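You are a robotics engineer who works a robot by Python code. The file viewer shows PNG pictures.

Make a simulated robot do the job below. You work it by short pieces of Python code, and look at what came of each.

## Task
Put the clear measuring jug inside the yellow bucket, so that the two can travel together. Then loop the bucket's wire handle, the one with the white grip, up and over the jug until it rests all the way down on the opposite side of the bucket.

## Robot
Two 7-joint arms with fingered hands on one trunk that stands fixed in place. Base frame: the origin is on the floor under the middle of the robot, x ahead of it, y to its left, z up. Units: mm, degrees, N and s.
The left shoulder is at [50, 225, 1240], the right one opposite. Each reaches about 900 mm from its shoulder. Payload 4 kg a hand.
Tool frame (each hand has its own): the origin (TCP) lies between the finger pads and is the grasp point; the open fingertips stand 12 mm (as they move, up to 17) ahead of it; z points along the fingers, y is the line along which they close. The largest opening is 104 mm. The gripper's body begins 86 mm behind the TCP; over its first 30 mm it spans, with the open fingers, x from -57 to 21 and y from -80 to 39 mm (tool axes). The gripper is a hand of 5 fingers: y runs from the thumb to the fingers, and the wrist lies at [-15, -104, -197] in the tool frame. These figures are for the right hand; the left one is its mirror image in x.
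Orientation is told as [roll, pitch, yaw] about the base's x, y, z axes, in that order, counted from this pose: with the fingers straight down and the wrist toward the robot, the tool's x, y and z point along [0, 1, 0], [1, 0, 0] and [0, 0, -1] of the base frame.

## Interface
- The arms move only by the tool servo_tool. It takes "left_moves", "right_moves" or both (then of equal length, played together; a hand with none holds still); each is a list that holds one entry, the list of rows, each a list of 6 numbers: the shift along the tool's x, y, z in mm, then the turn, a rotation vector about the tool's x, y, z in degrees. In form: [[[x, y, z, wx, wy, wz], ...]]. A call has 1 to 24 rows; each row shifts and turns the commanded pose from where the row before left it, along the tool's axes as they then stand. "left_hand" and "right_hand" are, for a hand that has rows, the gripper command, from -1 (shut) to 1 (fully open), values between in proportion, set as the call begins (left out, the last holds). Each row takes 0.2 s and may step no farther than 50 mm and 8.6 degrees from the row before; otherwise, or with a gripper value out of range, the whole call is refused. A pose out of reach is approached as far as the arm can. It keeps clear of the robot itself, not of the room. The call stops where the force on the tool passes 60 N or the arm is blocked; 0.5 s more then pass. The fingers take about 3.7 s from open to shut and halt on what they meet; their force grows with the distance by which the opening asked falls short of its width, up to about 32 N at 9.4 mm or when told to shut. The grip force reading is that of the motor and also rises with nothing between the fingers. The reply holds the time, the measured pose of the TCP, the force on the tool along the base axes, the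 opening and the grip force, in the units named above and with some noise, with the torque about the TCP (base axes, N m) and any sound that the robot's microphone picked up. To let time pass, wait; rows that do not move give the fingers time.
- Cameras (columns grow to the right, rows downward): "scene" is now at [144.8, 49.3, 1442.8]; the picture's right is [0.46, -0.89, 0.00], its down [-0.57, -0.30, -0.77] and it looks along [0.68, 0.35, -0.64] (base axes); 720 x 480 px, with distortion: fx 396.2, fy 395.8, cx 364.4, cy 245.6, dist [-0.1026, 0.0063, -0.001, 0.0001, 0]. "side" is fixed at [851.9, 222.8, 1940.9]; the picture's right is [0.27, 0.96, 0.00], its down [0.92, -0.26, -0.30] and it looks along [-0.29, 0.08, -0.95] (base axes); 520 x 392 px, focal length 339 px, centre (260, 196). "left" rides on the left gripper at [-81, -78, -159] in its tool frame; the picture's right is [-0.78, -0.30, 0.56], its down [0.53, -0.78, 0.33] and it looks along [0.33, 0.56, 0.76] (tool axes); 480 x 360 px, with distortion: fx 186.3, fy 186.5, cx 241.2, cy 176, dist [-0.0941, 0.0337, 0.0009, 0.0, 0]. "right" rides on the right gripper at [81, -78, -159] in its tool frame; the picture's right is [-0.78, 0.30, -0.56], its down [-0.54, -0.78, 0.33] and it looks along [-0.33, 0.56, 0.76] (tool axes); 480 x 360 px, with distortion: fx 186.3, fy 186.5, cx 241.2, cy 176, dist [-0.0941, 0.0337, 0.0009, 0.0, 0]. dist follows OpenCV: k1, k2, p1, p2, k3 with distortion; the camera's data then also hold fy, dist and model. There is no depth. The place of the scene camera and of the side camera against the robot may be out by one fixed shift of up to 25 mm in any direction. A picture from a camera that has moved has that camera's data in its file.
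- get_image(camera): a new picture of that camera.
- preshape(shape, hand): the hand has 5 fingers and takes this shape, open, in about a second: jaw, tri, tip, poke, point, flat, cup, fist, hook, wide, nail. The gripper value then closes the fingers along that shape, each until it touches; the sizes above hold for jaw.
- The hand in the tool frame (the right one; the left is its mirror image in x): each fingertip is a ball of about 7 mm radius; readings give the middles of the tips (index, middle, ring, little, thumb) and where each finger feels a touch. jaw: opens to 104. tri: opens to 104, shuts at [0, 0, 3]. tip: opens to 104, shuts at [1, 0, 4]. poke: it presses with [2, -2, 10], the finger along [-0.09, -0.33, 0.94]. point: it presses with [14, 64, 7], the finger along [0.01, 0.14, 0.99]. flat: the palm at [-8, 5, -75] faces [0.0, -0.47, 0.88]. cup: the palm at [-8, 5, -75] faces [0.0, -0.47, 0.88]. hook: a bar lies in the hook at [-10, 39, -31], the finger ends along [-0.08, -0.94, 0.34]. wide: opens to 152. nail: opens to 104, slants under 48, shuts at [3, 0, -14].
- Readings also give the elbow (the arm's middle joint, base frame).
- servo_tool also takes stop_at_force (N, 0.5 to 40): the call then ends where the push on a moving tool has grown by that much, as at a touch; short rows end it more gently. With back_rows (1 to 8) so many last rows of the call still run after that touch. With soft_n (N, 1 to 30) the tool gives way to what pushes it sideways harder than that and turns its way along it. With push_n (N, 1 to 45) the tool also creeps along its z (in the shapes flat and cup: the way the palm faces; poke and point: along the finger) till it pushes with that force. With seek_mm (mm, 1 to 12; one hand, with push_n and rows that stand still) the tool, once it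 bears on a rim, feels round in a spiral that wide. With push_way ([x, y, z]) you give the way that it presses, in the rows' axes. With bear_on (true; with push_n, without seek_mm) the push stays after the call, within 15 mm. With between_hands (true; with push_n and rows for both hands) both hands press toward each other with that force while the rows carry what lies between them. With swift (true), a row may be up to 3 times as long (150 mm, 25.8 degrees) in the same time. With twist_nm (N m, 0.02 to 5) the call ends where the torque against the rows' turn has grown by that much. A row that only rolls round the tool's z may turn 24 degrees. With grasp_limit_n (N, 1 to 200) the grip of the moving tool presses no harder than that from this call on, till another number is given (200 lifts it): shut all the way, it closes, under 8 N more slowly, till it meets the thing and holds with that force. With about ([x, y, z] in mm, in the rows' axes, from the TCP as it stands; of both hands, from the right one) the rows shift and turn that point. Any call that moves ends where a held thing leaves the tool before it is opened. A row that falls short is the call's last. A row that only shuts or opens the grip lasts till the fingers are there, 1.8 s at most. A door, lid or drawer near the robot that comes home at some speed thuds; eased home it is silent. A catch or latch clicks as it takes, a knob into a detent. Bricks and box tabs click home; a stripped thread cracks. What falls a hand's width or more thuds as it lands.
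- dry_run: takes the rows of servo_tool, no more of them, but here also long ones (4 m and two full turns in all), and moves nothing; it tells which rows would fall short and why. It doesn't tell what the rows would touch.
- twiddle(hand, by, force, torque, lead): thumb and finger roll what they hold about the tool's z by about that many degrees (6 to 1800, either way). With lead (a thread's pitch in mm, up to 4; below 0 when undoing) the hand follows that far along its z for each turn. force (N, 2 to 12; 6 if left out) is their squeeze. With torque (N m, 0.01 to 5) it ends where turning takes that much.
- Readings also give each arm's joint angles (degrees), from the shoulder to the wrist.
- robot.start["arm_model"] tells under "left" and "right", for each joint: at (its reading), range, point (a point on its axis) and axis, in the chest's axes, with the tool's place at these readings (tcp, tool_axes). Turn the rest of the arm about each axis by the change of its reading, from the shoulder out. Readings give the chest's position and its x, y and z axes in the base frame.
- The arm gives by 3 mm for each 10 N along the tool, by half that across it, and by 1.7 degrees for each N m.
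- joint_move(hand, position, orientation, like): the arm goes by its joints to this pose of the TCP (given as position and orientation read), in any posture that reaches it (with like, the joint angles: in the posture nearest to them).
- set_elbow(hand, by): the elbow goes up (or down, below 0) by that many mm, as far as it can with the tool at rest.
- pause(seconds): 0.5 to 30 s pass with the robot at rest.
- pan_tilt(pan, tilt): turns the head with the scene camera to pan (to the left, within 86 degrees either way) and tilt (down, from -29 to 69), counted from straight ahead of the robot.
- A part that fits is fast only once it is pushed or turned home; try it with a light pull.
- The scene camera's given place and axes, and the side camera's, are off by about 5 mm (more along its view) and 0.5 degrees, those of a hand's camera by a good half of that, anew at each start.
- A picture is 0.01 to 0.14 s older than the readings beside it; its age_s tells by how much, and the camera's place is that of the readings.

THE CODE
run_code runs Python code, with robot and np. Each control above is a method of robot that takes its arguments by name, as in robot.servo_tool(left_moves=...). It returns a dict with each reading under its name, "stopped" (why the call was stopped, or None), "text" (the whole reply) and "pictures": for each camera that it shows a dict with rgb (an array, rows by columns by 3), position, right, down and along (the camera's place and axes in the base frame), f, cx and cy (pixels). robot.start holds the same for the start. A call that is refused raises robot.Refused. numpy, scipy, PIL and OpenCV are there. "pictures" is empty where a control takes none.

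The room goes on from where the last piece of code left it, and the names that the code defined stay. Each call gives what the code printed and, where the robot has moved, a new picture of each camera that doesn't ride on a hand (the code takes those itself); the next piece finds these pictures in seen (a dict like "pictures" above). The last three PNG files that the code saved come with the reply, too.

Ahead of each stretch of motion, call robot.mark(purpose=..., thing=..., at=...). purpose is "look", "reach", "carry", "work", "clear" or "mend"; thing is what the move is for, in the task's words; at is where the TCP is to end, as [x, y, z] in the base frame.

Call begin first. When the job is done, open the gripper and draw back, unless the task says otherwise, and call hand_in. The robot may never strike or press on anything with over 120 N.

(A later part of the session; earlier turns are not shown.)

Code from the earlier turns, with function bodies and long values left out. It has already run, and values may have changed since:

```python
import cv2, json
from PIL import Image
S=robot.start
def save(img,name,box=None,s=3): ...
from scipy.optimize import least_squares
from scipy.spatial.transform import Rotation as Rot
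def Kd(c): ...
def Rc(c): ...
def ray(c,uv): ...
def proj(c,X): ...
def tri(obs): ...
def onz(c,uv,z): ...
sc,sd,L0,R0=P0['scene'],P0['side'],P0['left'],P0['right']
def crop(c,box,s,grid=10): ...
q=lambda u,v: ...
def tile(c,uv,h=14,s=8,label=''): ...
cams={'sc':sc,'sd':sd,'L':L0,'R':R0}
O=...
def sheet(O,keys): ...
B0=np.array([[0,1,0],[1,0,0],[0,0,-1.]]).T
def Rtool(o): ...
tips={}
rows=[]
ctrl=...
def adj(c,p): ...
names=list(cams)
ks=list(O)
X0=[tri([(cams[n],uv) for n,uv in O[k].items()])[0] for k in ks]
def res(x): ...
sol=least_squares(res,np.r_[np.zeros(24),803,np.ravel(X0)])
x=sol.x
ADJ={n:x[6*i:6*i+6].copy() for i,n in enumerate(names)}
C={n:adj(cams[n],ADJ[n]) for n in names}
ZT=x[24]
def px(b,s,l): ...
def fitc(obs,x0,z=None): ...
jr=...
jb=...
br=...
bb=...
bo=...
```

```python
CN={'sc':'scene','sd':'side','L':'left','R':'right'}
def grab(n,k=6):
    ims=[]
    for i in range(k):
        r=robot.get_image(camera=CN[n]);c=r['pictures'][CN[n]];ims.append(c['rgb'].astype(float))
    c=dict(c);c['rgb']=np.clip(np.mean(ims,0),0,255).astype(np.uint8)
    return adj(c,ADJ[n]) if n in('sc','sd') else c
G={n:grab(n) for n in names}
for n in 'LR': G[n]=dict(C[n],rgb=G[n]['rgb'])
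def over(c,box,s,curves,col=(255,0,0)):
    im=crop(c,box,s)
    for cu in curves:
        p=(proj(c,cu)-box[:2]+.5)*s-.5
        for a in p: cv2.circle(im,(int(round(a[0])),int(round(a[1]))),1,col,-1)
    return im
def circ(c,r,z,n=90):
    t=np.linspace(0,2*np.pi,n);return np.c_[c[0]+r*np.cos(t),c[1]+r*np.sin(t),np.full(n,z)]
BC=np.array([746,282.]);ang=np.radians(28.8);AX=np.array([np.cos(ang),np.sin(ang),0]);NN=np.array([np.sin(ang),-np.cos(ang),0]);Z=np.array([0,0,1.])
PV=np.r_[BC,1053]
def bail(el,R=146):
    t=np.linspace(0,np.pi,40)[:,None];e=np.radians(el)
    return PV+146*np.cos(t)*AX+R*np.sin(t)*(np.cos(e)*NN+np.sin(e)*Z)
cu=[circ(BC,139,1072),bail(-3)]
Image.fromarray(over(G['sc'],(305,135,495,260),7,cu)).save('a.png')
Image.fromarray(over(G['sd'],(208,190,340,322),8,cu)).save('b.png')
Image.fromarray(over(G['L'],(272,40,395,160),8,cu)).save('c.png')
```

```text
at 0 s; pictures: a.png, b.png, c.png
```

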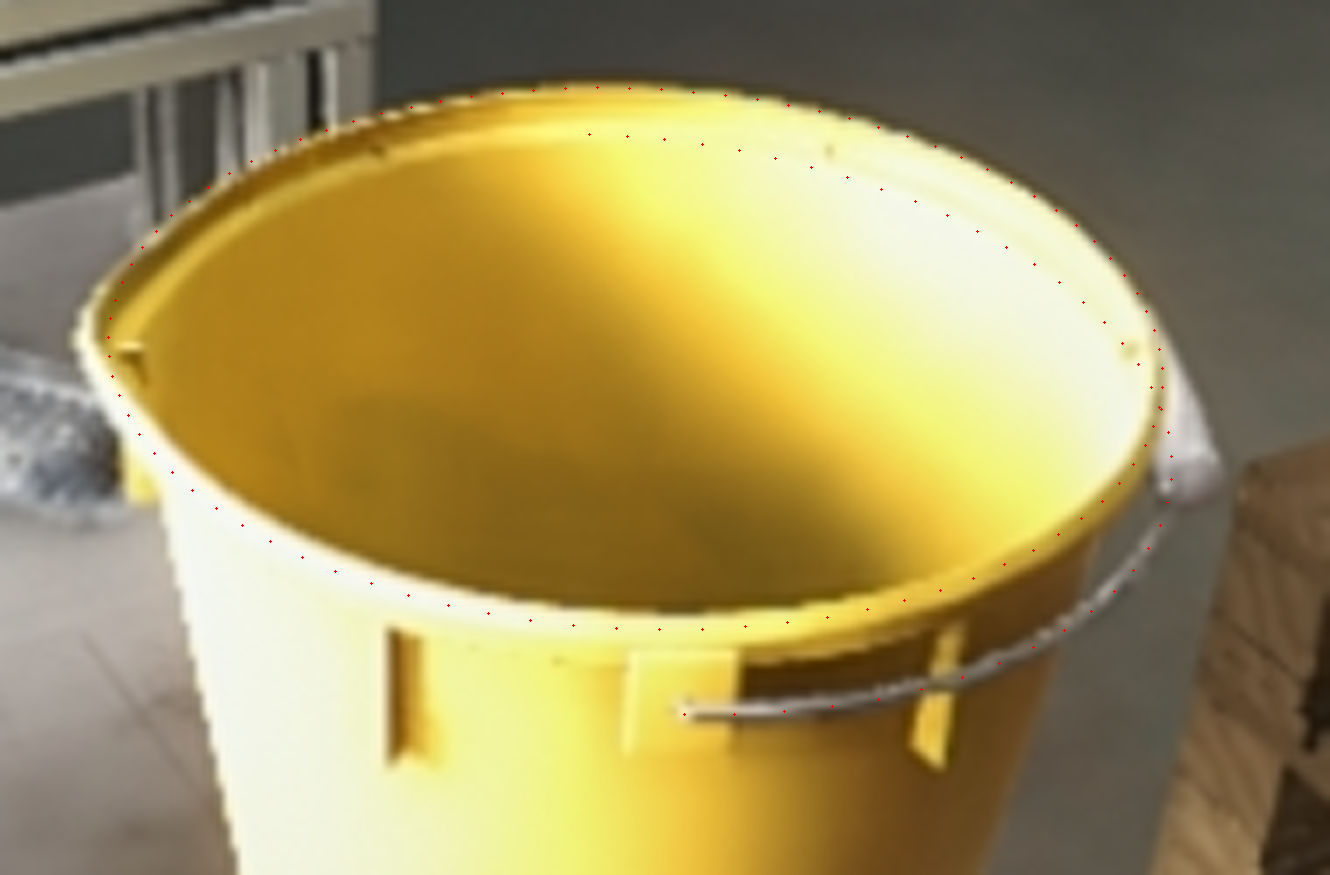

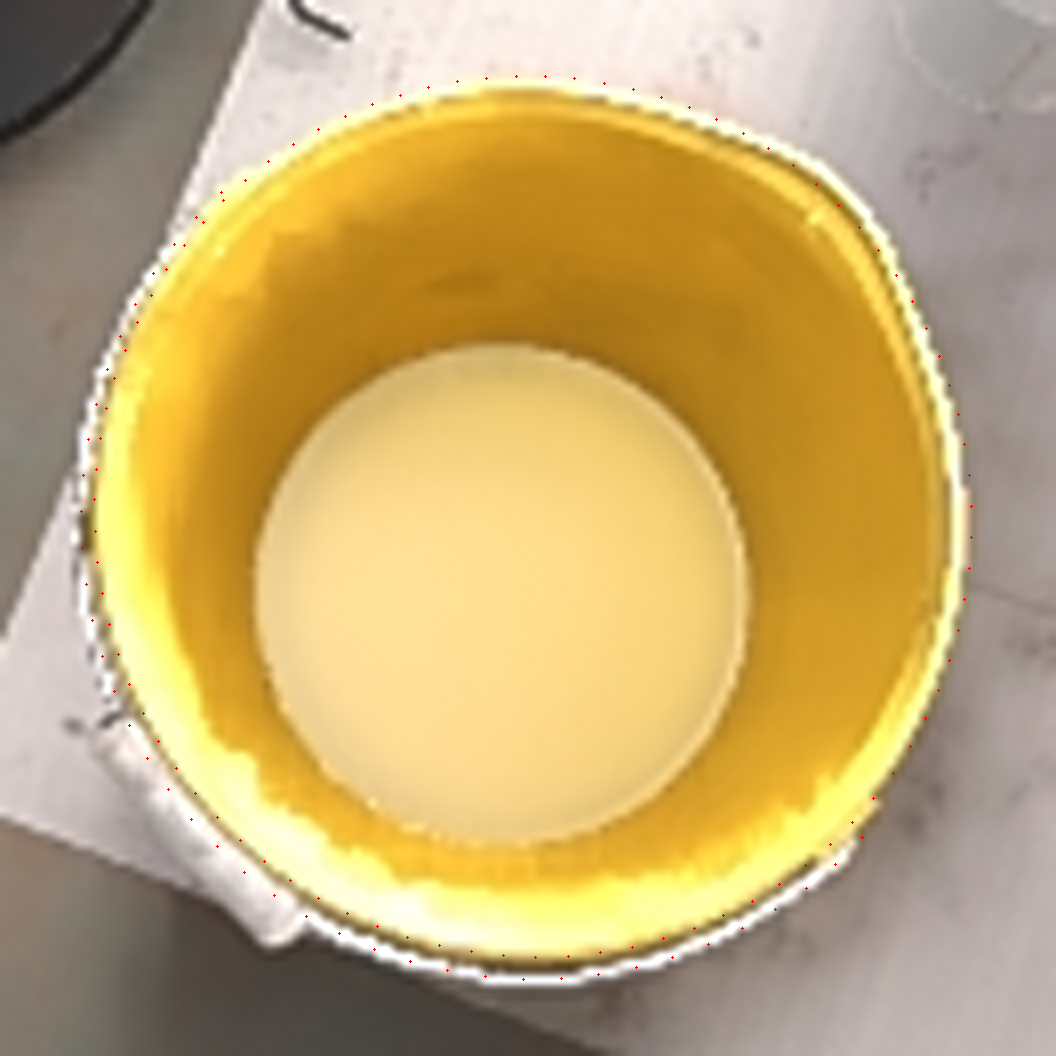

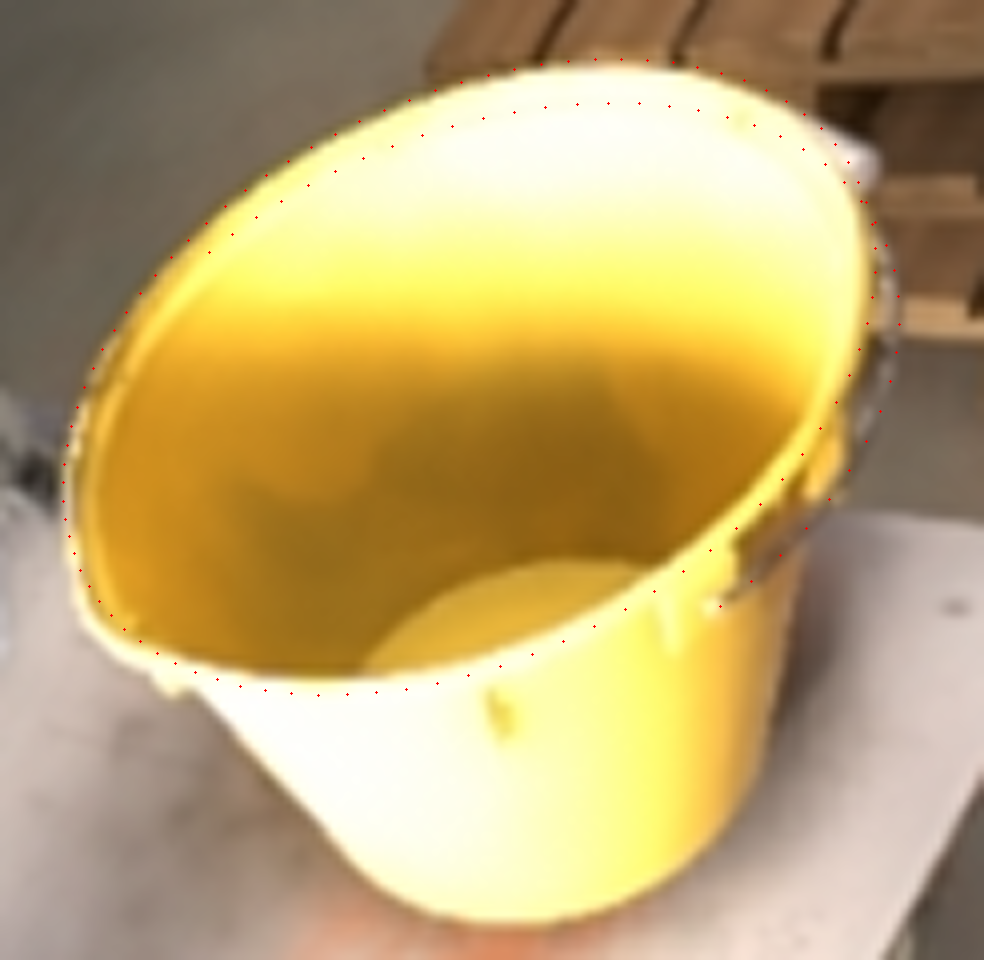

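```python
from scipy.spatial.transform import Slerp
AM=S['arm_model']['left'];CH=np.array([0,0,1240.])
def fk(qj):
    R=np.eye(3);t=np.zeros(3);P=[]
    for i in range(7):
        p=np.array(AM['point'][i]);a=np.array(AM['axis'][i]);P.append(R@p+t+CH)
        Ri=Rot.from_rotvec(a/np.linalg.norm(a)*np.radians(qj[i]-AM['at'][i])).as_matrix()
        t=R@(p-Ri@p)+t;R=R@Ri
    return R@np.array(AM['tcp'])+t+CH,R@np.array(AM['tool_axes']).T,np.array(P)
RG=np.array(AM['range'])
def ik(p,R,q0,w=0.02):
    def r(qj):
        a,b,_=fk(qj);return np.r_[a-p,np.degrees(Rot.from_matrix(b@R.T).as_rotvec())*3,w*(qj-q0)]
    s=least_squares(r,np.clip(q0,RG[:,0]+1,RG[:,1]-1),bounds=(RG[:,0],RG[:,1]));return s.x,np.linalg.norm(s.fun[:6])
def rows_from(p0,R0_,poses):
    rows=[];p,R=np.array(p0,float),R0_
    for p1,R1 in poses:
        rows.append([float(v) for v in np.r_[R.T@(np.array(p1)-p),np.degrees(Rot.from_matrix(R.T@R1).as_rotvec())]]);p,R=np.array(p1,float),R1
    return rows
def rv(a,d): return Rot.from_rotvec(np.array(a,float)/np.linalg.norm(a)*np.radians(d)).as_matrix()
def hpose(el,al=78,a=-26,rho=148,tilt=0):
    e=np.radians(el);r=np.cos(e)*NN+np.sin(e)*Z
    e2=np.radians(el-tilt);r2=np.cos(e2)*NN+np.sin(e2)*Z;t2=-np.sin(e2)*NN+np.cos(e2)*Z
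    z=-r2*np.cos(np.radians(al))+AX*np.sin(np.radians(al));y=-t2
    return PV+rho*r+a*AX,np.array([np.cross(y,z),y,z]).T
pL=np.array(S['left_position']);RL=Rtool(S['left_orientation'])
Rj=Rtool([0,9,0]);print(Rj@np.array([15,-104,-197]),Rj@np.array([-81,-78,-159]))
Rb=Rtool([0,9,-10])
seq=[([563,559,1020],Rj),([563,559,928],Rj),([563,559,1230],Rj),([746,262,1230],Rb),([746,262,931],Rb),([746,262,1150],Rb)]
ph,Rh=hpose(-3)
d=Rot.from_matrix(Rh@Rb.T).as_rotvec();print(np.degrees(np.linalg.norm(d)),d/np.linalg.norm(d))
an=np.degrees(np.linalg.norm(d));ax_=d/np.linalg.norm(d)
if ax_[0]<0: ax_=-ax_;an=360-an
for f,p in [(.25,[735,225,1170]),(.5,[730,170,1170]),(.75,[735,110,1130]),(1,ph-50*Rh[:,2]+15*NN)]: seq.append((p,rv(ax_,an*f)@Rb))
for el in np.linspace(-3,183,9): seq.append(hpose(el))
qj=np.array(S['left_joint angles'])
for p,R in seq:
    qj,e=ik(np.array(p,float),R,qj);P=fk(qj)[2];print(np.round(p),qj.round(),round(e,1),P[3].round(),P[5].round())
print(robot.dry_run(left_moves=[rows_from(pL,RL,seq)])['text'])
print(proj(C['sd'],R0['position']));save(G['sd']['rgb'],'a.png',(0,0,140,160),6)
```

```text
[-71.9   15.   210.84] [-52.17 -81.   169.24]
143.93995188355524 [ 0.66  0.2  -0.73]
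[ 563  559 1020] [ 45.  64. -23.  76.  67. -80.  -3.] 0.0 [ 175.  537. 1139.] [ 491.  574. 1231.]
[563 559 928] [ 35.  62. -24.  73.  66. -69.  -5.] 0.0 [ 164.  530. 1110.] [ 491.  574. 1139.]
[ 563  559 1230] [  81.   57.  -29.   64.   59. -105.   -8.] 0.0 [ 248.  514. 1225.] [ 491.  574. 1441.]
[ 746  262 1230] [ 95.  17. -41.  34.  48. -92.  -2.] 0.0 [ 386.  313. 1286.] [ 677.  289. 1441.]
[746 262 931] [ 64.  22. -42.  48.  46. -70.   2.] 0.0 [ 353.  344. 1109.] [ 677.  289. 1142.]
[ 746  262 1150] [ 84.  21. -41.  46.  48. -89.   2.] 0.0 [ 382.  337. 1222.] [ 677.  289. 1361.]
[ 735  225 1170] [ 92.  10. -51.  36.  45. -96. -25.] 0.0 [ 396.  273. 1265.] [ 692.  187. 1386.]
[ 730  170 1170] [ 93.   1. -63.  34.  41. -99. -48.] 0.0 [ 399.  213. 1269.] [ 681.   67. 1362.]
[ 735  110 1130] [ 89.  -5. -76.  39.  36. -98. -68.] 0.0 [ 397.  175. 1237.] [ 650.  -34. 1279.]
[ 764.   94. 1045.] [ 81.  -4. -90.  44.  30. -87. -88.] 0.0 [ 393.  180. 1185.] [ 627.  -51. 1146.]
[ 794.  140. 1045.] [ 81.  -2. -90.  38.  30. -81. -92.] 0.0 [ 395.  192. 1187.] [ 657.   -5. 1147.]
[ 790.  148. 1104.] [ 83.  11. -81.  60.  31. -79. -78.] 0.0 [ 395.  273. 1203.] [ 632.   42. 1222.]
[ 775.  175. 1155.] [ 81.  24. -71.  77.  30. -73. -65.] 0.0 [ 375.  349. 1197.] [ 593.  112. 1269.]
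[ 751.  218. 1189.] [ 75.  36. -61.  92.  28. -63. -52.] 0.0 [ 335.  418. 1172.] [ 549.  192. 1281.]
[ 723.  269. 1201.] [ 62.  47. -48. 102.  23. -48. -36.] 0.0 [ 275.  471. 1133.] [ 507.  270. 1257.]
[ 695.  321. 1189.] [ 37.  48. -25. 107.  12. -31. -21.] 0.0 [ 210.  479. 1060.] [ 472.  333. 1199.]
[ 671.  364. 1155.] [ 18.  34.  -2. 105.   9. -12. -18.] 0.0 [159. 419. 969.] [ 451.  371. 1117.]
[ 656.  391. 1104.] [ 12.  19.   8.  98.  13.   9. -17.] 0.0 [135. 344. 922.] [ 447.  377. 1025.]
[ 652.  399. 1045.] [ 12.   9.  11.  86.  19.  29. -11.] 0.0 [140. 283. 906.] [462. 351. 938.]
left hand would fall short: row 4, 5, 6, 7, 8, 9, 10, 11, 12, 13, 14, 18, 19 (row 4: joint 1, 2 at its end (1 is at the shoulder); short by 64.0 mm and 1.0 degrees; another posture of the arm reaches the last pose)
left fingertips at the last pose, as now bent (base frame): [[656.0, 397.0, 1104.0], [652.0, 414.0, 1104.0], [644.0, 429.0, 1104.0], [621.0, 438.0, 1100.0], [657.0, 398.0, 986.0]]
[[58.64 -5.79]]
at 0 s; pictures: scene, side, a.png
```

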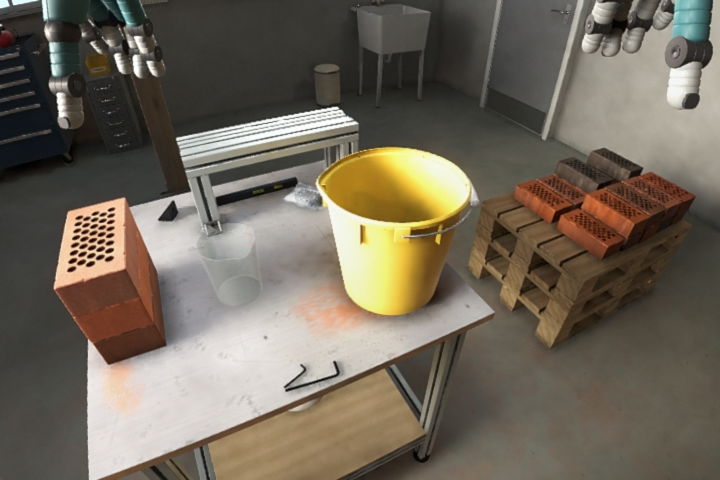

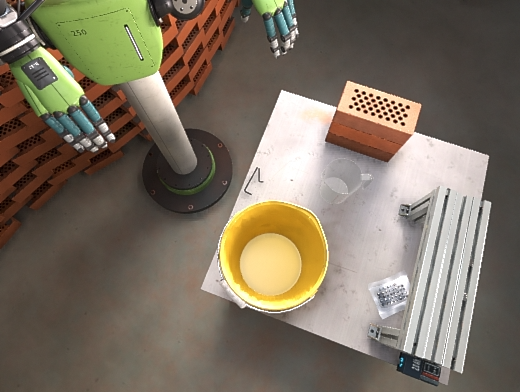

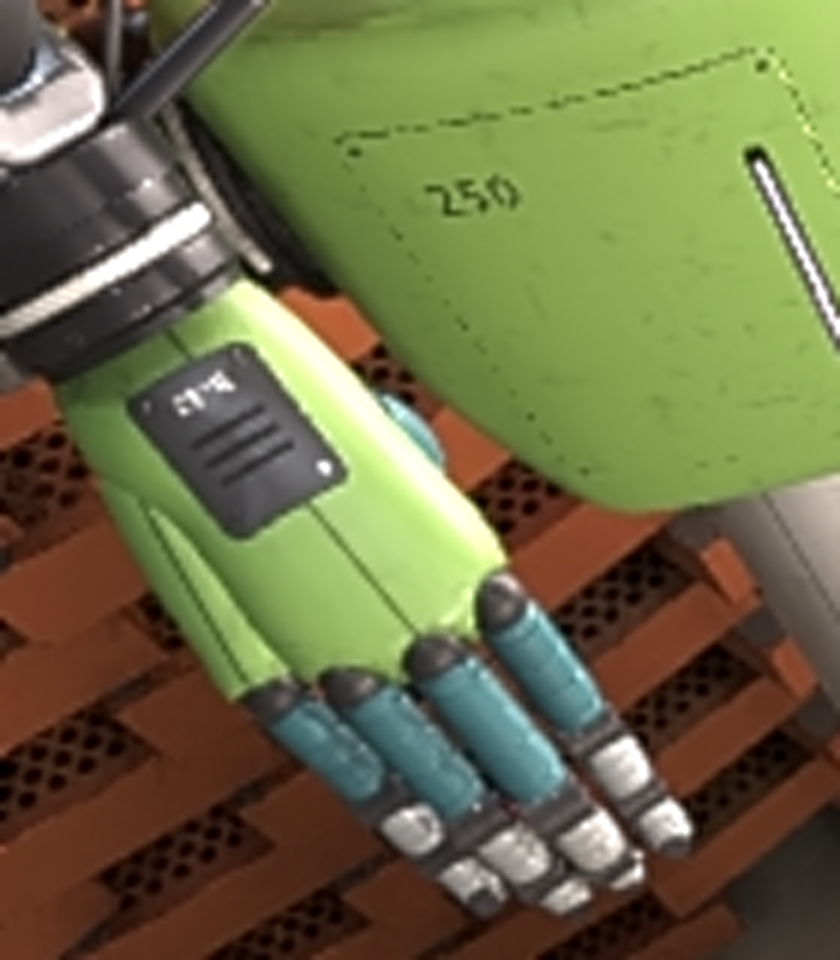

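```python
def ike(p,R,q0,ez):
    def r(qj):
        a,b,P=fk(qj);return np.r_[a-p,np.degrees(Rot.from_matrix(b@R.T).as_rotvec())*3,0.1*(P[3][2]-ez)]
    s=least_squares(r,q0,bounds=(RG[:,0],RG[:,1]));return s.x
Rj=Rtool([0,9,-5]);pre=np.array([560,559,1030.])
for ez in (1180,1230,1280):
    qq=ike(pre,Rj,np.array([45,64,-23,76,67,-80,-3.]),ez);print(ez,qq.round())
qpre=ike(pre,Rj,np.array([45,64,-23,76,67,-80,-3.]),1240)
q0=np.array(S['left_joint angles'])
for f in np.linspace(0,1,9):
    a,b,P=fk(q0+(qpre-q0)*f);print(a.round(),b[:,2],P[3].round())
```

```text
1180 [ 56.  70. -42.  75.  79. -74.  -7.]
1230 [ 83.  75. -81.  75.  90. -64.  -6.]
1280 [ 115.   73. -124.   75.  103.  -55.   -7.]
[ 336.  362. 1352.] [ 0. -0. -1.] [  -7.  520. 1420.]
[ 356.  416. 1338.] [ 0.02 -0.12 -0.99] [ -14.  540. 1381.]
[ 379.  465. 1309.] [ 0.03 -0.22 -0.98] [  -9.  555. 1342.]
[ 406.  504. 1266.] [ 0.03 -0.28 -0.96] [   5.  566. 1306.]
[ 437.  529. 1214.] [ 0.01 -0.31 -0.95] [  27.  573. 1275.]
[ 469.  542. 1159.] [-0.03 -0.31 -0.95] [  56.  575. 1252.]
[ 502.  546. 1106.] [-0.08 -0.25 -0.96] [  89.  573. 1238.]
[ 533.  550. 1062.] [-0.12 -0.14 -0.98] [ 125.  567. 1234.]
[ 560.  559. 1030.] [-0.16  0.01 -0.99] [ 159.  558. 1240.]
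at 0 s; pictures: none, as the robot has not moved
```

```python
def show(r,h='left'):
    print('stopped:',r['stopped'])
    for l in r['text'].split('\n'):
        if not l.startswith(('right_' if h=='left' else 'left_','chest','head')): print(l)
robot.mark(purpose='reach',thing='clear measuring jug',at=[562,559,928])
r=robot.preshape(shape='wide',hand='left')
r=robot.joint_move(hand='left',position=pre.tolist(),orientation=[0,9,-5],like=qpre.tolist());show(r)
L1=grab('L',4)
JC=np.array([563.2,564.5])
Image.fromarray(over(L1,(160,90,400,330),4,[circ(JC,58.4,953.6,50),circ(JC,48.5,810,40)])).save('a.png')
```

```text
stopped: None
clock: 4.5
left_position: [559.1, 560.3, 1030.2]
left_orientation: [-0.1, 8.9, -4.9]
left_ft_force: [0.2, 0.4, -0.2]
left_torque: [-0.02, 0.0, 0.01]
left_finger_gap: 151.7
left_grip_force: 0.0
left_shape: wide
left_fingertips: [[-5.8, 81.5, -13.9], [10.5, 83.7, -13.5], [28.1, 84.2, -17.1], [46.3, 77.3, -36.1], [-0.6, -84.0, -15.4]]
left_joint angles: [86.4, 75.1, -85.1, 74.7, 91.6, -63.3, -5.9]
left_elbow: [158.9, 558.6, 1232.3]
at 5 s; pictures: scene, side, a.png
```

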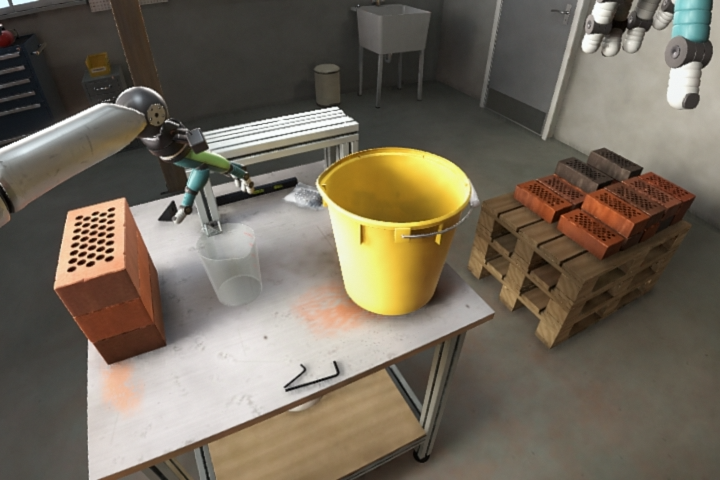

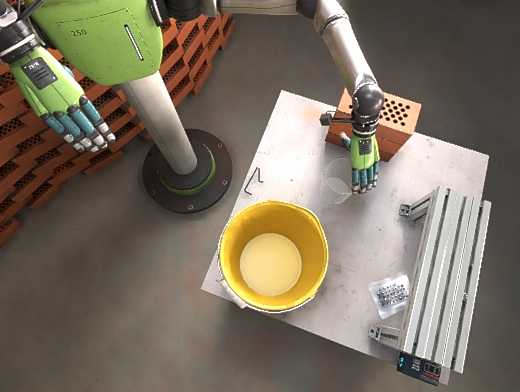

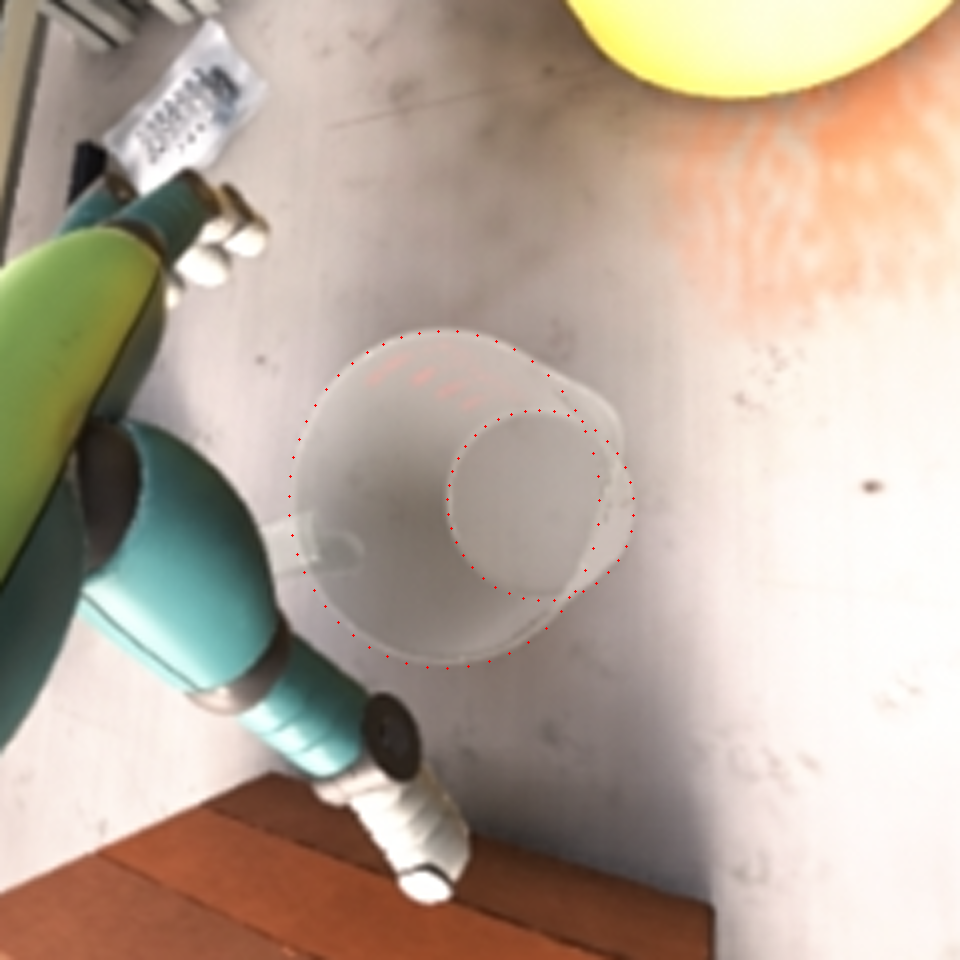

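```python
def toolplane(c,uv,p,R,x):
    o,v=ray(c,uv);o=R.T@(o-p);v=R.T@v;return o+v*(x-o[0])/v[0]
p1=np.array(r['left_position']);R1=Rtool(r['left_orientation'])
for nm,uv,xx in [('tip',(432,868),-0.6),('IP',(390,737),-9),('MCP',(248,672),-3),('CMC',(105,475),-10),('itip',(250,240),-6),('iDIP',(238,203),-14),('iPIP',(203,190),-18),('iMCP',(135,240),-14)]:
    print(nm,toolplane(L1,px((160,90),4,[uv])[0],p1,R1,xx))
pr=np.array(S['right_position']);Rr=Rtool(S['right_orientation'])
print('jaw IP',Rr.T@(tri([(C['sc'],(680,51)),(R0,(549/2.5,652/2.5))])[0]-pr))
sc1=adj(seen['scene'],ADJ['sc']);sd1=adj(seen['side'],ADJ['sd'])
camp=p1+R1@np.array([-81,-78,-159]);wr=p1+R1@np.array([15,-104,-197])
Image.fromarray(over(sc1,(100,70,290,250),5,[np.array([camp,wr]),p1+np.array(r['left_fingertips'])@R1.T])).save('a.png')
Image.fromarray(over(sd1,(300,70,420,215),7,[np.array([camp,wr]),p1+np.array(r['left_fingertips'])@R1.T])).save('b.png')
Rb=Rtool([0,9,-15])
seq=[([562,559,925],Rj),([580,530,1225],Rj),([746,262,1225],Rb),([746,262,928],Rb),([746,262,1130],Rb)]
ph,Rh=hpose(-3)
d=Rot.from_matrix(Rh@Rb.T).as_rotvec();an=np.degrees(np.linalg.norm(d))
for f,p in [(.25,[735,225,1160]),(.5,[730,170,1160]),(.75,[735,110,1130]),(1,ph-50*Rh[:,2]+15*NN)]: seq.append((p,rv(d,an*f)@Rb))
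for el in np.linspace(-3,183,9): seq.append(hpose(el))
print(robot.dry_run(left_moves=[rows_from(pre,Rj,seq)])['text'])
```

```text
tip [ -0.6  -85.76 -14.7 ]
IP [ -9.   -63.42 -29.24]
MCP [ -3.   -48.92 -57.38]
CMC [-10.   -22.24 -88.81]
itip [ -6.    79.35 -11.6 ]
iDIP [-14.    78.41 -26.73]
iPIP [-18.    63.13 -50.2 ]
iMCP [-14.    33.08 -75.16]
jaw IP [  9.31 -55.03 -20.37]
every row is in reach
left fingertips at the last pose, as now bent (base frame): [[638.0, 393.0, 1127.0], [634.0, 409.0, 1127.0], [626.0, 425.0, 1127.0], [602.0, 436.0, 1119.0], [640.0, 391.0, 961.0]]
at 5 s; pictures: scene, side, a.png, b.png
```

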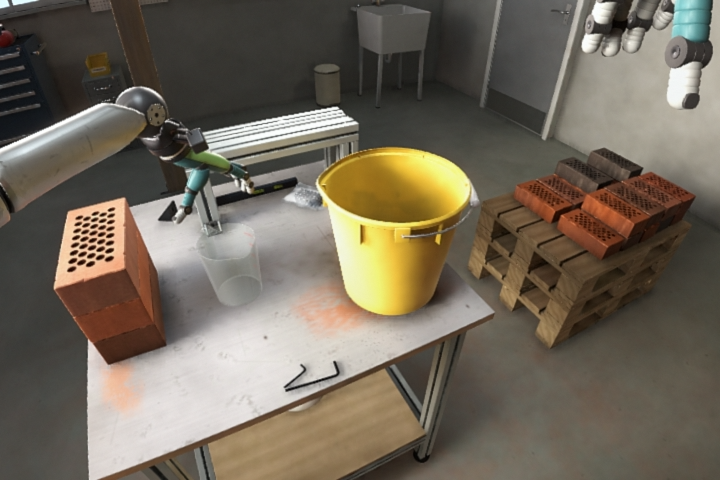

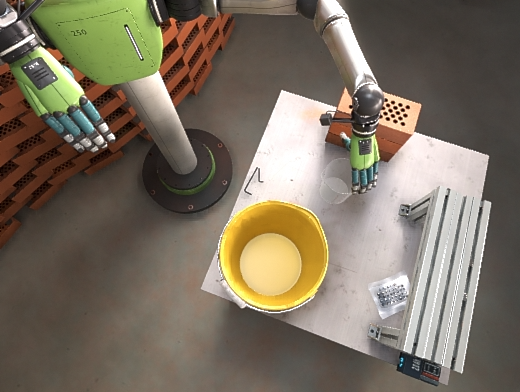

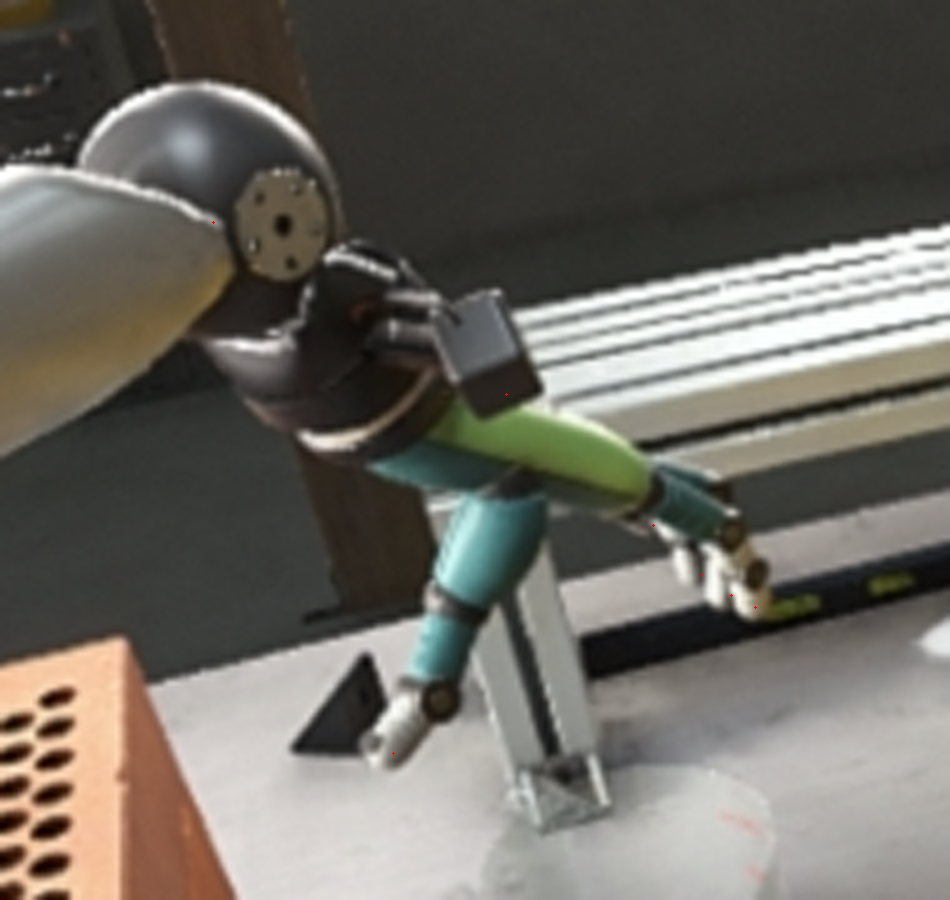

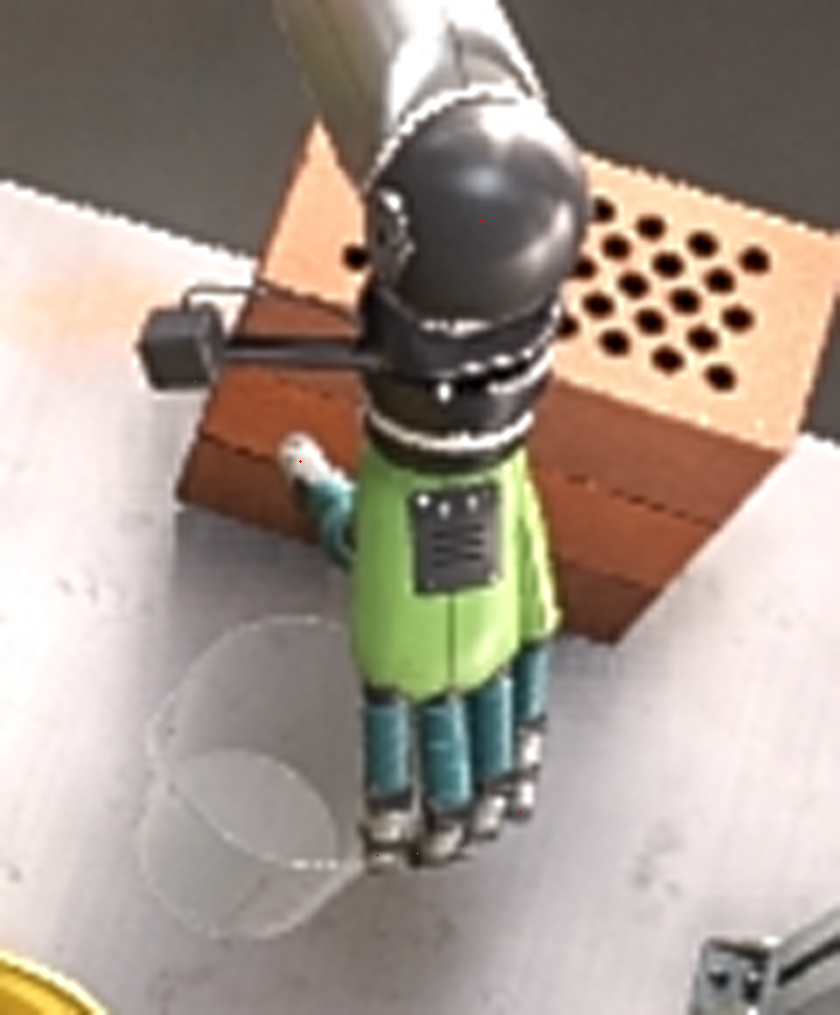

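```python
CMD=[pre.copy(),Rj.copy()]
def line(p0,Ra,p1,Rb_,fs):
    sl=Slerp([0,1],Rot.from_matrix([Ra,Rb_]));p0=np.array(p0,float);p1=np.array(p1,float)
    return [(p0+(p1-p0)*f,sl(f).as_matrix()) for f in fs]
def ease(n,k=0.6):
    t=np.arange(1,n+1)/n;return np.clip(t-k*np.sin(2*np.pi*t)/(2*np.pi),0,1)
def go(poses,hand=None,**kw):
    global r
    a=dict(left_moves=[rows_from(CMD[0],CMD[1],poses)],**kw)
    if hand is not None: a['left_hand']=float(hand)
    r=robot.servo_tool(**a)
    if r['stopped']: CMD[:]=[np.array(r['left_position'],float),Rtool(r['left_orientation'])]
    else: CMD[:]=[np.array(poses[-1][0],float),poses[-1][1]]
    show(r);print('cmd',CMD[0]);return r
def hold(n): return [(CMD[0],CMD[1])]*n
Rg=Rtool([0,6,-5]);pg=np.array([559,559.5,936.])
robot.mark(purpose='reach',thing='clear measuring jug',at=pg.tolist())
go(line(*CMD,pg,Rg,ease(7)))
if not r['stopped'] and np.linalg.norm(r['left_ft_force'])<4:
    go(hold(1),hand=-1,grasp_limit_n=12)
L2=grab('L',4)
Image.fromarray(over(L2,(160,110,400,330),4,[circ(JC,58.4,953.6,50),circ(JC,48.5,810,40)])).save('a.png')
Image.fromarray(over(grab('sc',3),(140,150,300,320),6,[circ(JC,58.4,953.6,50),circ(JC,48.5,810,40)])).save('b.png')
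```

```text
stopped: None
clock: 6.4
left_position: [559.3, 559.7, 936.1]
left_orientation: [0.2, 6.4, -4.9]
left_ft_force: [-0.1, -0.3, 0.4]
left_torque: [0.03, 0.01, -0.01]
left_finger_gap: 151.7
left_grip_force: 0.1
left_shape: wide
left_fingertips: [[-5.8, 81.5, -13.9], [10.5, 83.7, -13.5], [28.1, 84.2, -17.1], [46.3, 77.3, -36.1], [-0.6, -84.0, -15.4]]
left_joint angles: [74.9, 74.9, -86.7, 74.4, 92.9, -47.6, -7.2]
left_elbow: [159.1, 558.3, 1212.6]
left joints allow a turn about the tool's z of: [60.0, -150.0]
cmd [559.  559.5 936. ]
stopped: None
clock: 8.7
left_position: [559.5, 558.5, 937.2]
left_orientation: [0.1, 6.2, -4.9]
left_ft_force: [-0.5, -0.6, 1.2]
left_mean force: [-0.15, 0.06, 0.31]
left_torque: [-0.03, 0.06, 0.0]
left_finger_gap: 117.4
left_grip_force: 11.4
left_shape: wide
left_fingertips: [[-5.7, 67.3, -3.3], [11.3, 64.5, 0.6], [28.0, 61.9, -0.4], [43.7, 59.1, -20.5], [-1.0, -63.0, -0.7]]
left_touch: [[-5.3, 58.9, -19.6], [11.7, 60.1, 1.4], [26.1, 57.3, -0.5], -, [-1.3, -56.7, -6.9]]
left_joint angles: [74.9, 75.0, -86.6, 74.4, 93.1, -47.6, -7.3]
left_elbow: [156.8, 557.7, 1214.1]
left joints allow a turn about the tool's z of: [60.0, -150.0]
cmd [559.  559.5 936. ]
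at 9 s; pictures: scene, side, a.png, b.png
```

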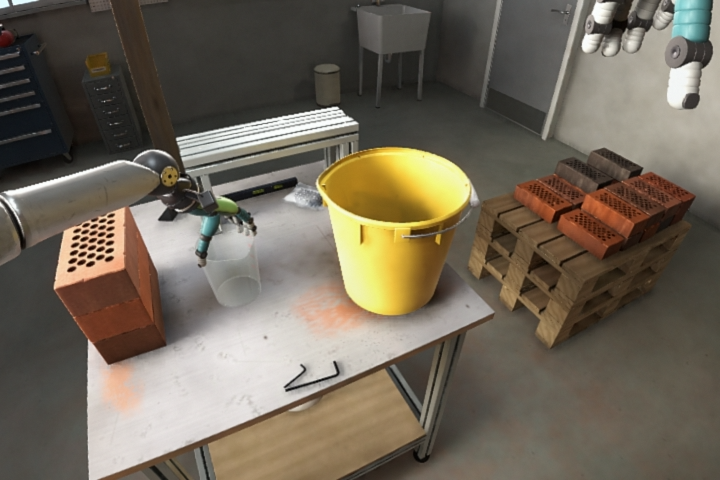

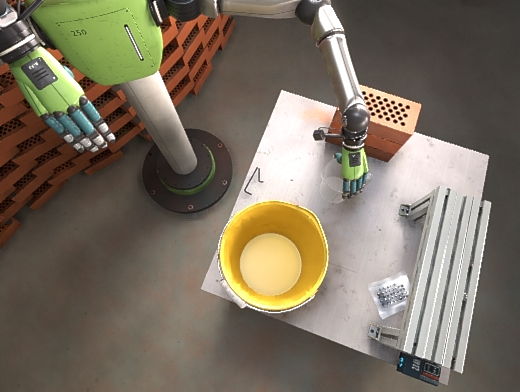

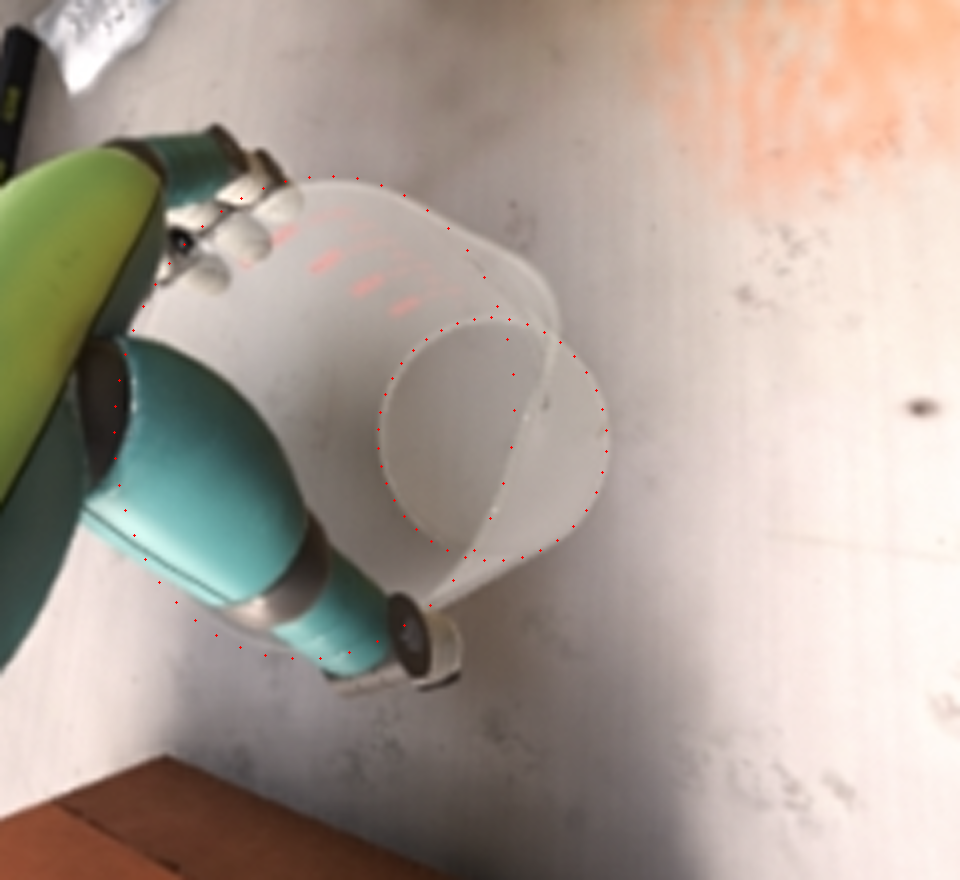

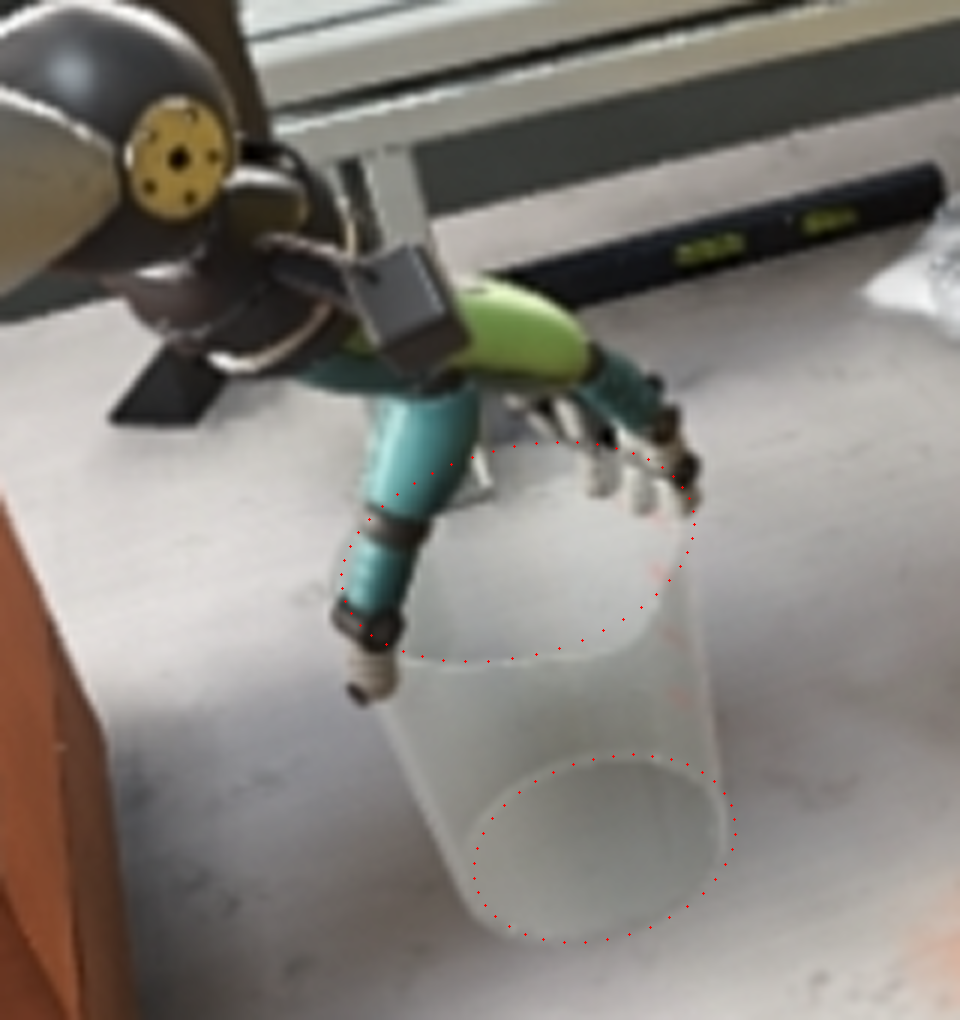

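```python
pgm=np.array(r['left_position']);Rgm=Rtool(r['left_orientation'])
JT=[(c_-pgm)@Rgm for c_ in (circ(JC,58.4,953.6,50),circ(JC,48.5,810,40))]
def jugnow():
    p=np.array(r['left_position']);R=Rtool(r['left_orientation']);return [p+c_@R.T for c_ in JT]
Rb=Rtool([0,6,-12]);pb=np.array([739.5,260,938.])
robot.mark(purpose='carry',thing='clear measuring jug',at=pb.tolist())
go(line(*CMD,pg+[0,0,30],Rg,[.15,.5,1]))
L3=grab('L',3)
Image.fromarray(over(L3,(160,110,400,330),4,jugnow())).save('a.png')
from scipy.interpolate import CubicSpline,PchipInterpolator
def spline(W,fs):
    W=np.array(W,float);s=np.r_[0,np.cumsum(np.linalg.norm(np.diff(W,axis=0),axis=1))]
    D=PchipInterpolator(s,W)(np.linspace(0,s[-1],500));l=np.r_[0,np.cumsum(np.linalg.norm(np.diff(D,axis=0),axis=1))]
    return np.array([np.interp(np.array(fs)*l[-1],l,D[:,i]) for i in range(3)]).T
fs=ease(18,0.45)
Wp=spline([CMD[0],[565,550,1080],[590,510,1190],[635,435,1234],[690,345,1238],[728,280,1232],[739.5,260,1218]],fs)
carry=[(p,R) for p,(_,R) in zip(Wp,line(*CMD,pb,Rb,fs))]
print(np.round(Wp),np.linalg.norm(np.diff(Wp,axis=0),axis=1).max())
print(robot.dry_run(left_moves=[rows_from(*CMD,carry+[(pb,Rb)])])['text'])
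```

```text
stopped: None
clock: 9.7
left_position: [558.6, 559.1, 966.4]
left_orientation: [0.0, 6.2, -5.0]
left_ft_force: [-0.2, -0.8, -1.1]
left_torque: [-0.01, 0.01, 0.02]
left_finger_gap: 117.5
left_grip_force: 12.0
left_shape: wide
left_fingertips: [[-5.7, 67.3, -3.3], [11.3, 64.5, 0.6], [28.0, 61.9, -0.4], [43.7, 59.1, -20.5], [-1.0, -63.0, -0.7]]
left_touch: [[-4.1, 59.3, -20.3], [11.7, 60.2, 1.9], [25.9, 56.9, -0.7], -, [-1.6, -57.3, -6.7]]
left_joint angles: [77.2, 76.2, -84.8, 76.2, 92.1, -51.4, -6.4]
left_elbow: [151.5, 558.6, 1217.8]
left joints allow a turn about the tool's z of: [70.0, -160.0]
cmd [559.  559.5 966. ]
[[ 559.  559.  983.]
 [ 560.  558. 1001.]
 [ 561.  557. 1023.]
 [ 562.  554. 1048.]
 [ 565.  550. 1078.]
 [ 569.  544. 1112.]
 [ 576.  532. 1148.]
 [ 587.  514. 1184.]
 [ 605.  486. 1212.]
 [ 625.  452. 1230.]
 [ 646.  416. 1235.]
 [ 667.  383. 1237.]
 [ 685.  353. 1238.]
 [ 700.  327. 1238.]
 [ 713.  305. 1236.]
 [ 724.  287. 1233.]
 [ 733.  272. 1228.]
 [ 740.  260. 1218.]] 43.41421091809348
every row is in reach
left fingertips at the last pose, as now bent (base frame): [[803.0, 240.0, 934.0], [805.0, 257.0, 930.0], [805.0, 274.0, 932.0], [808.0, 289.0, 952.0], [678.0, 272.0, 945.0]]
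at 10 s; pictures: scene, side, a.png
```

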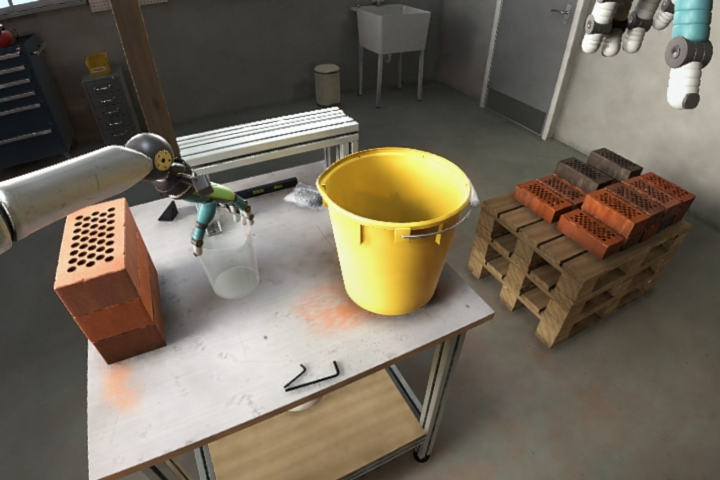

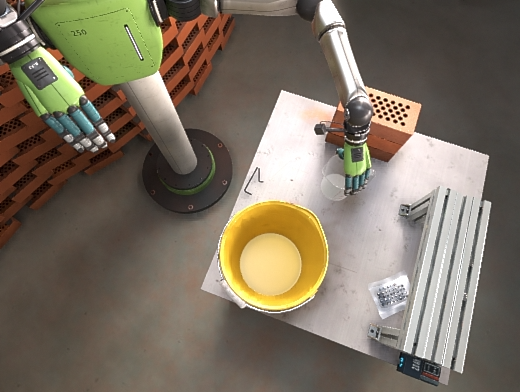

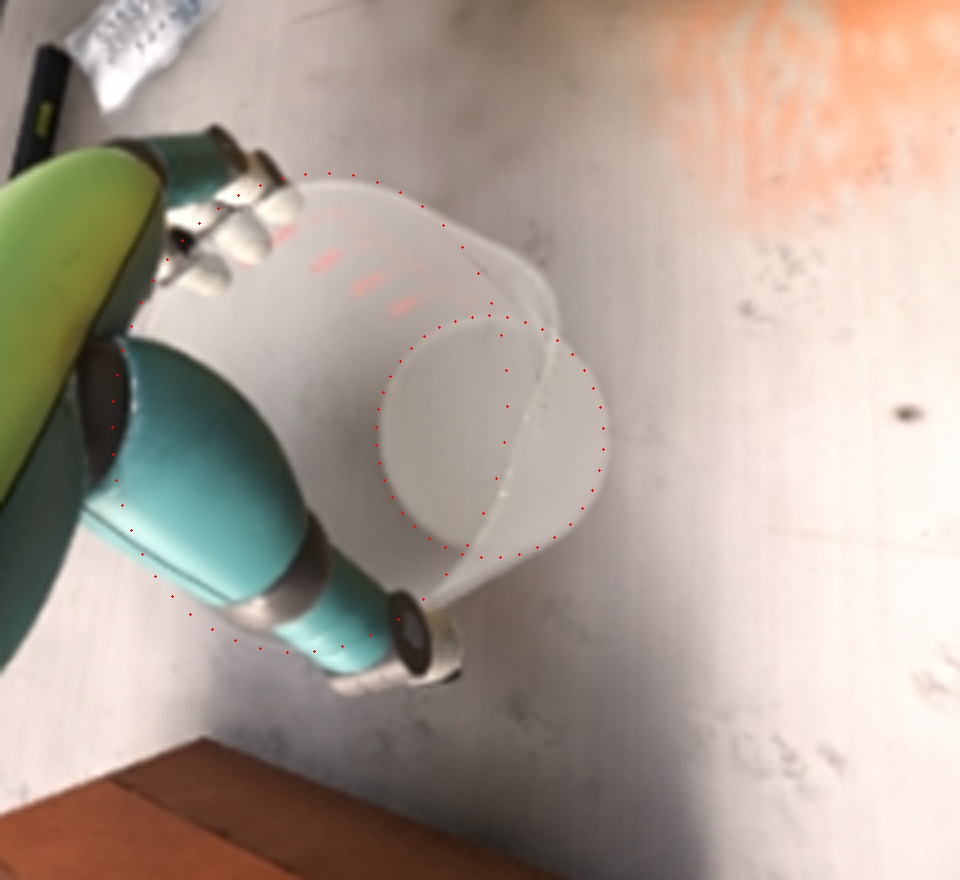

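```python
fs=ease(24,0.5)
Wp=spline([CMD[0],[565,550,1080],[590,510,1190],[635,435,1234],[690,345,1238],[725,285,1228],[738,263,1190],[739.5,260,1150],[739.5,260,1090]],fs)
carry=[(p,R) for p,(_,R) in zip(Wp,line(*CMD,pb,Rb,np.clip(fs/0.8,0,1)))]
go(carry)
L4=grab('L',3)
Image.fromarray(over(L4,(100,30,480,360),3,jugnow()+[circ(BC,138,1073),circ(BC,101.5,811),bail(-3)])).save('a.png')
```

```text
stopped: None
clock: 14.9
left_position: [740.2, 258.3, 1090.7]
left_orientation: [-0.1, 6.2, -11.9]
left_ft_force: [-0.2, 0.3, -1.5]
left_torque: [-0.02, 0.03, 0.01]
left_finger_gap: 117.0
left_grip_force: 12.5
left_shape: wide
left_fingertips: [[-5.4, 68.0, -3.3], [11.3, 64.5, 0.6], [28.3, 60.3, -1.6], [43.7, 59.1, -20.5], [0.3, -63.4, -0.7]]
left_touch: [[-4.8, 58.7, -19.8], [10.9, 60.2, 1.5], [26.7, 57.0, -1.0], -, [-0.9, -57.4, -6.7]]
left_joint angles: [91.8, 33.2, -82.4, 56.3, 80.5, -67.6, 11.9]
left_elbow: [353.5, 398.9, 1250.3]
left joints allow a turn about the tool's z of: [40.0, -90.0]
cmd [ 739.5  260.  1090. ]
at 15 s; pictures: scene, side, a.png
```

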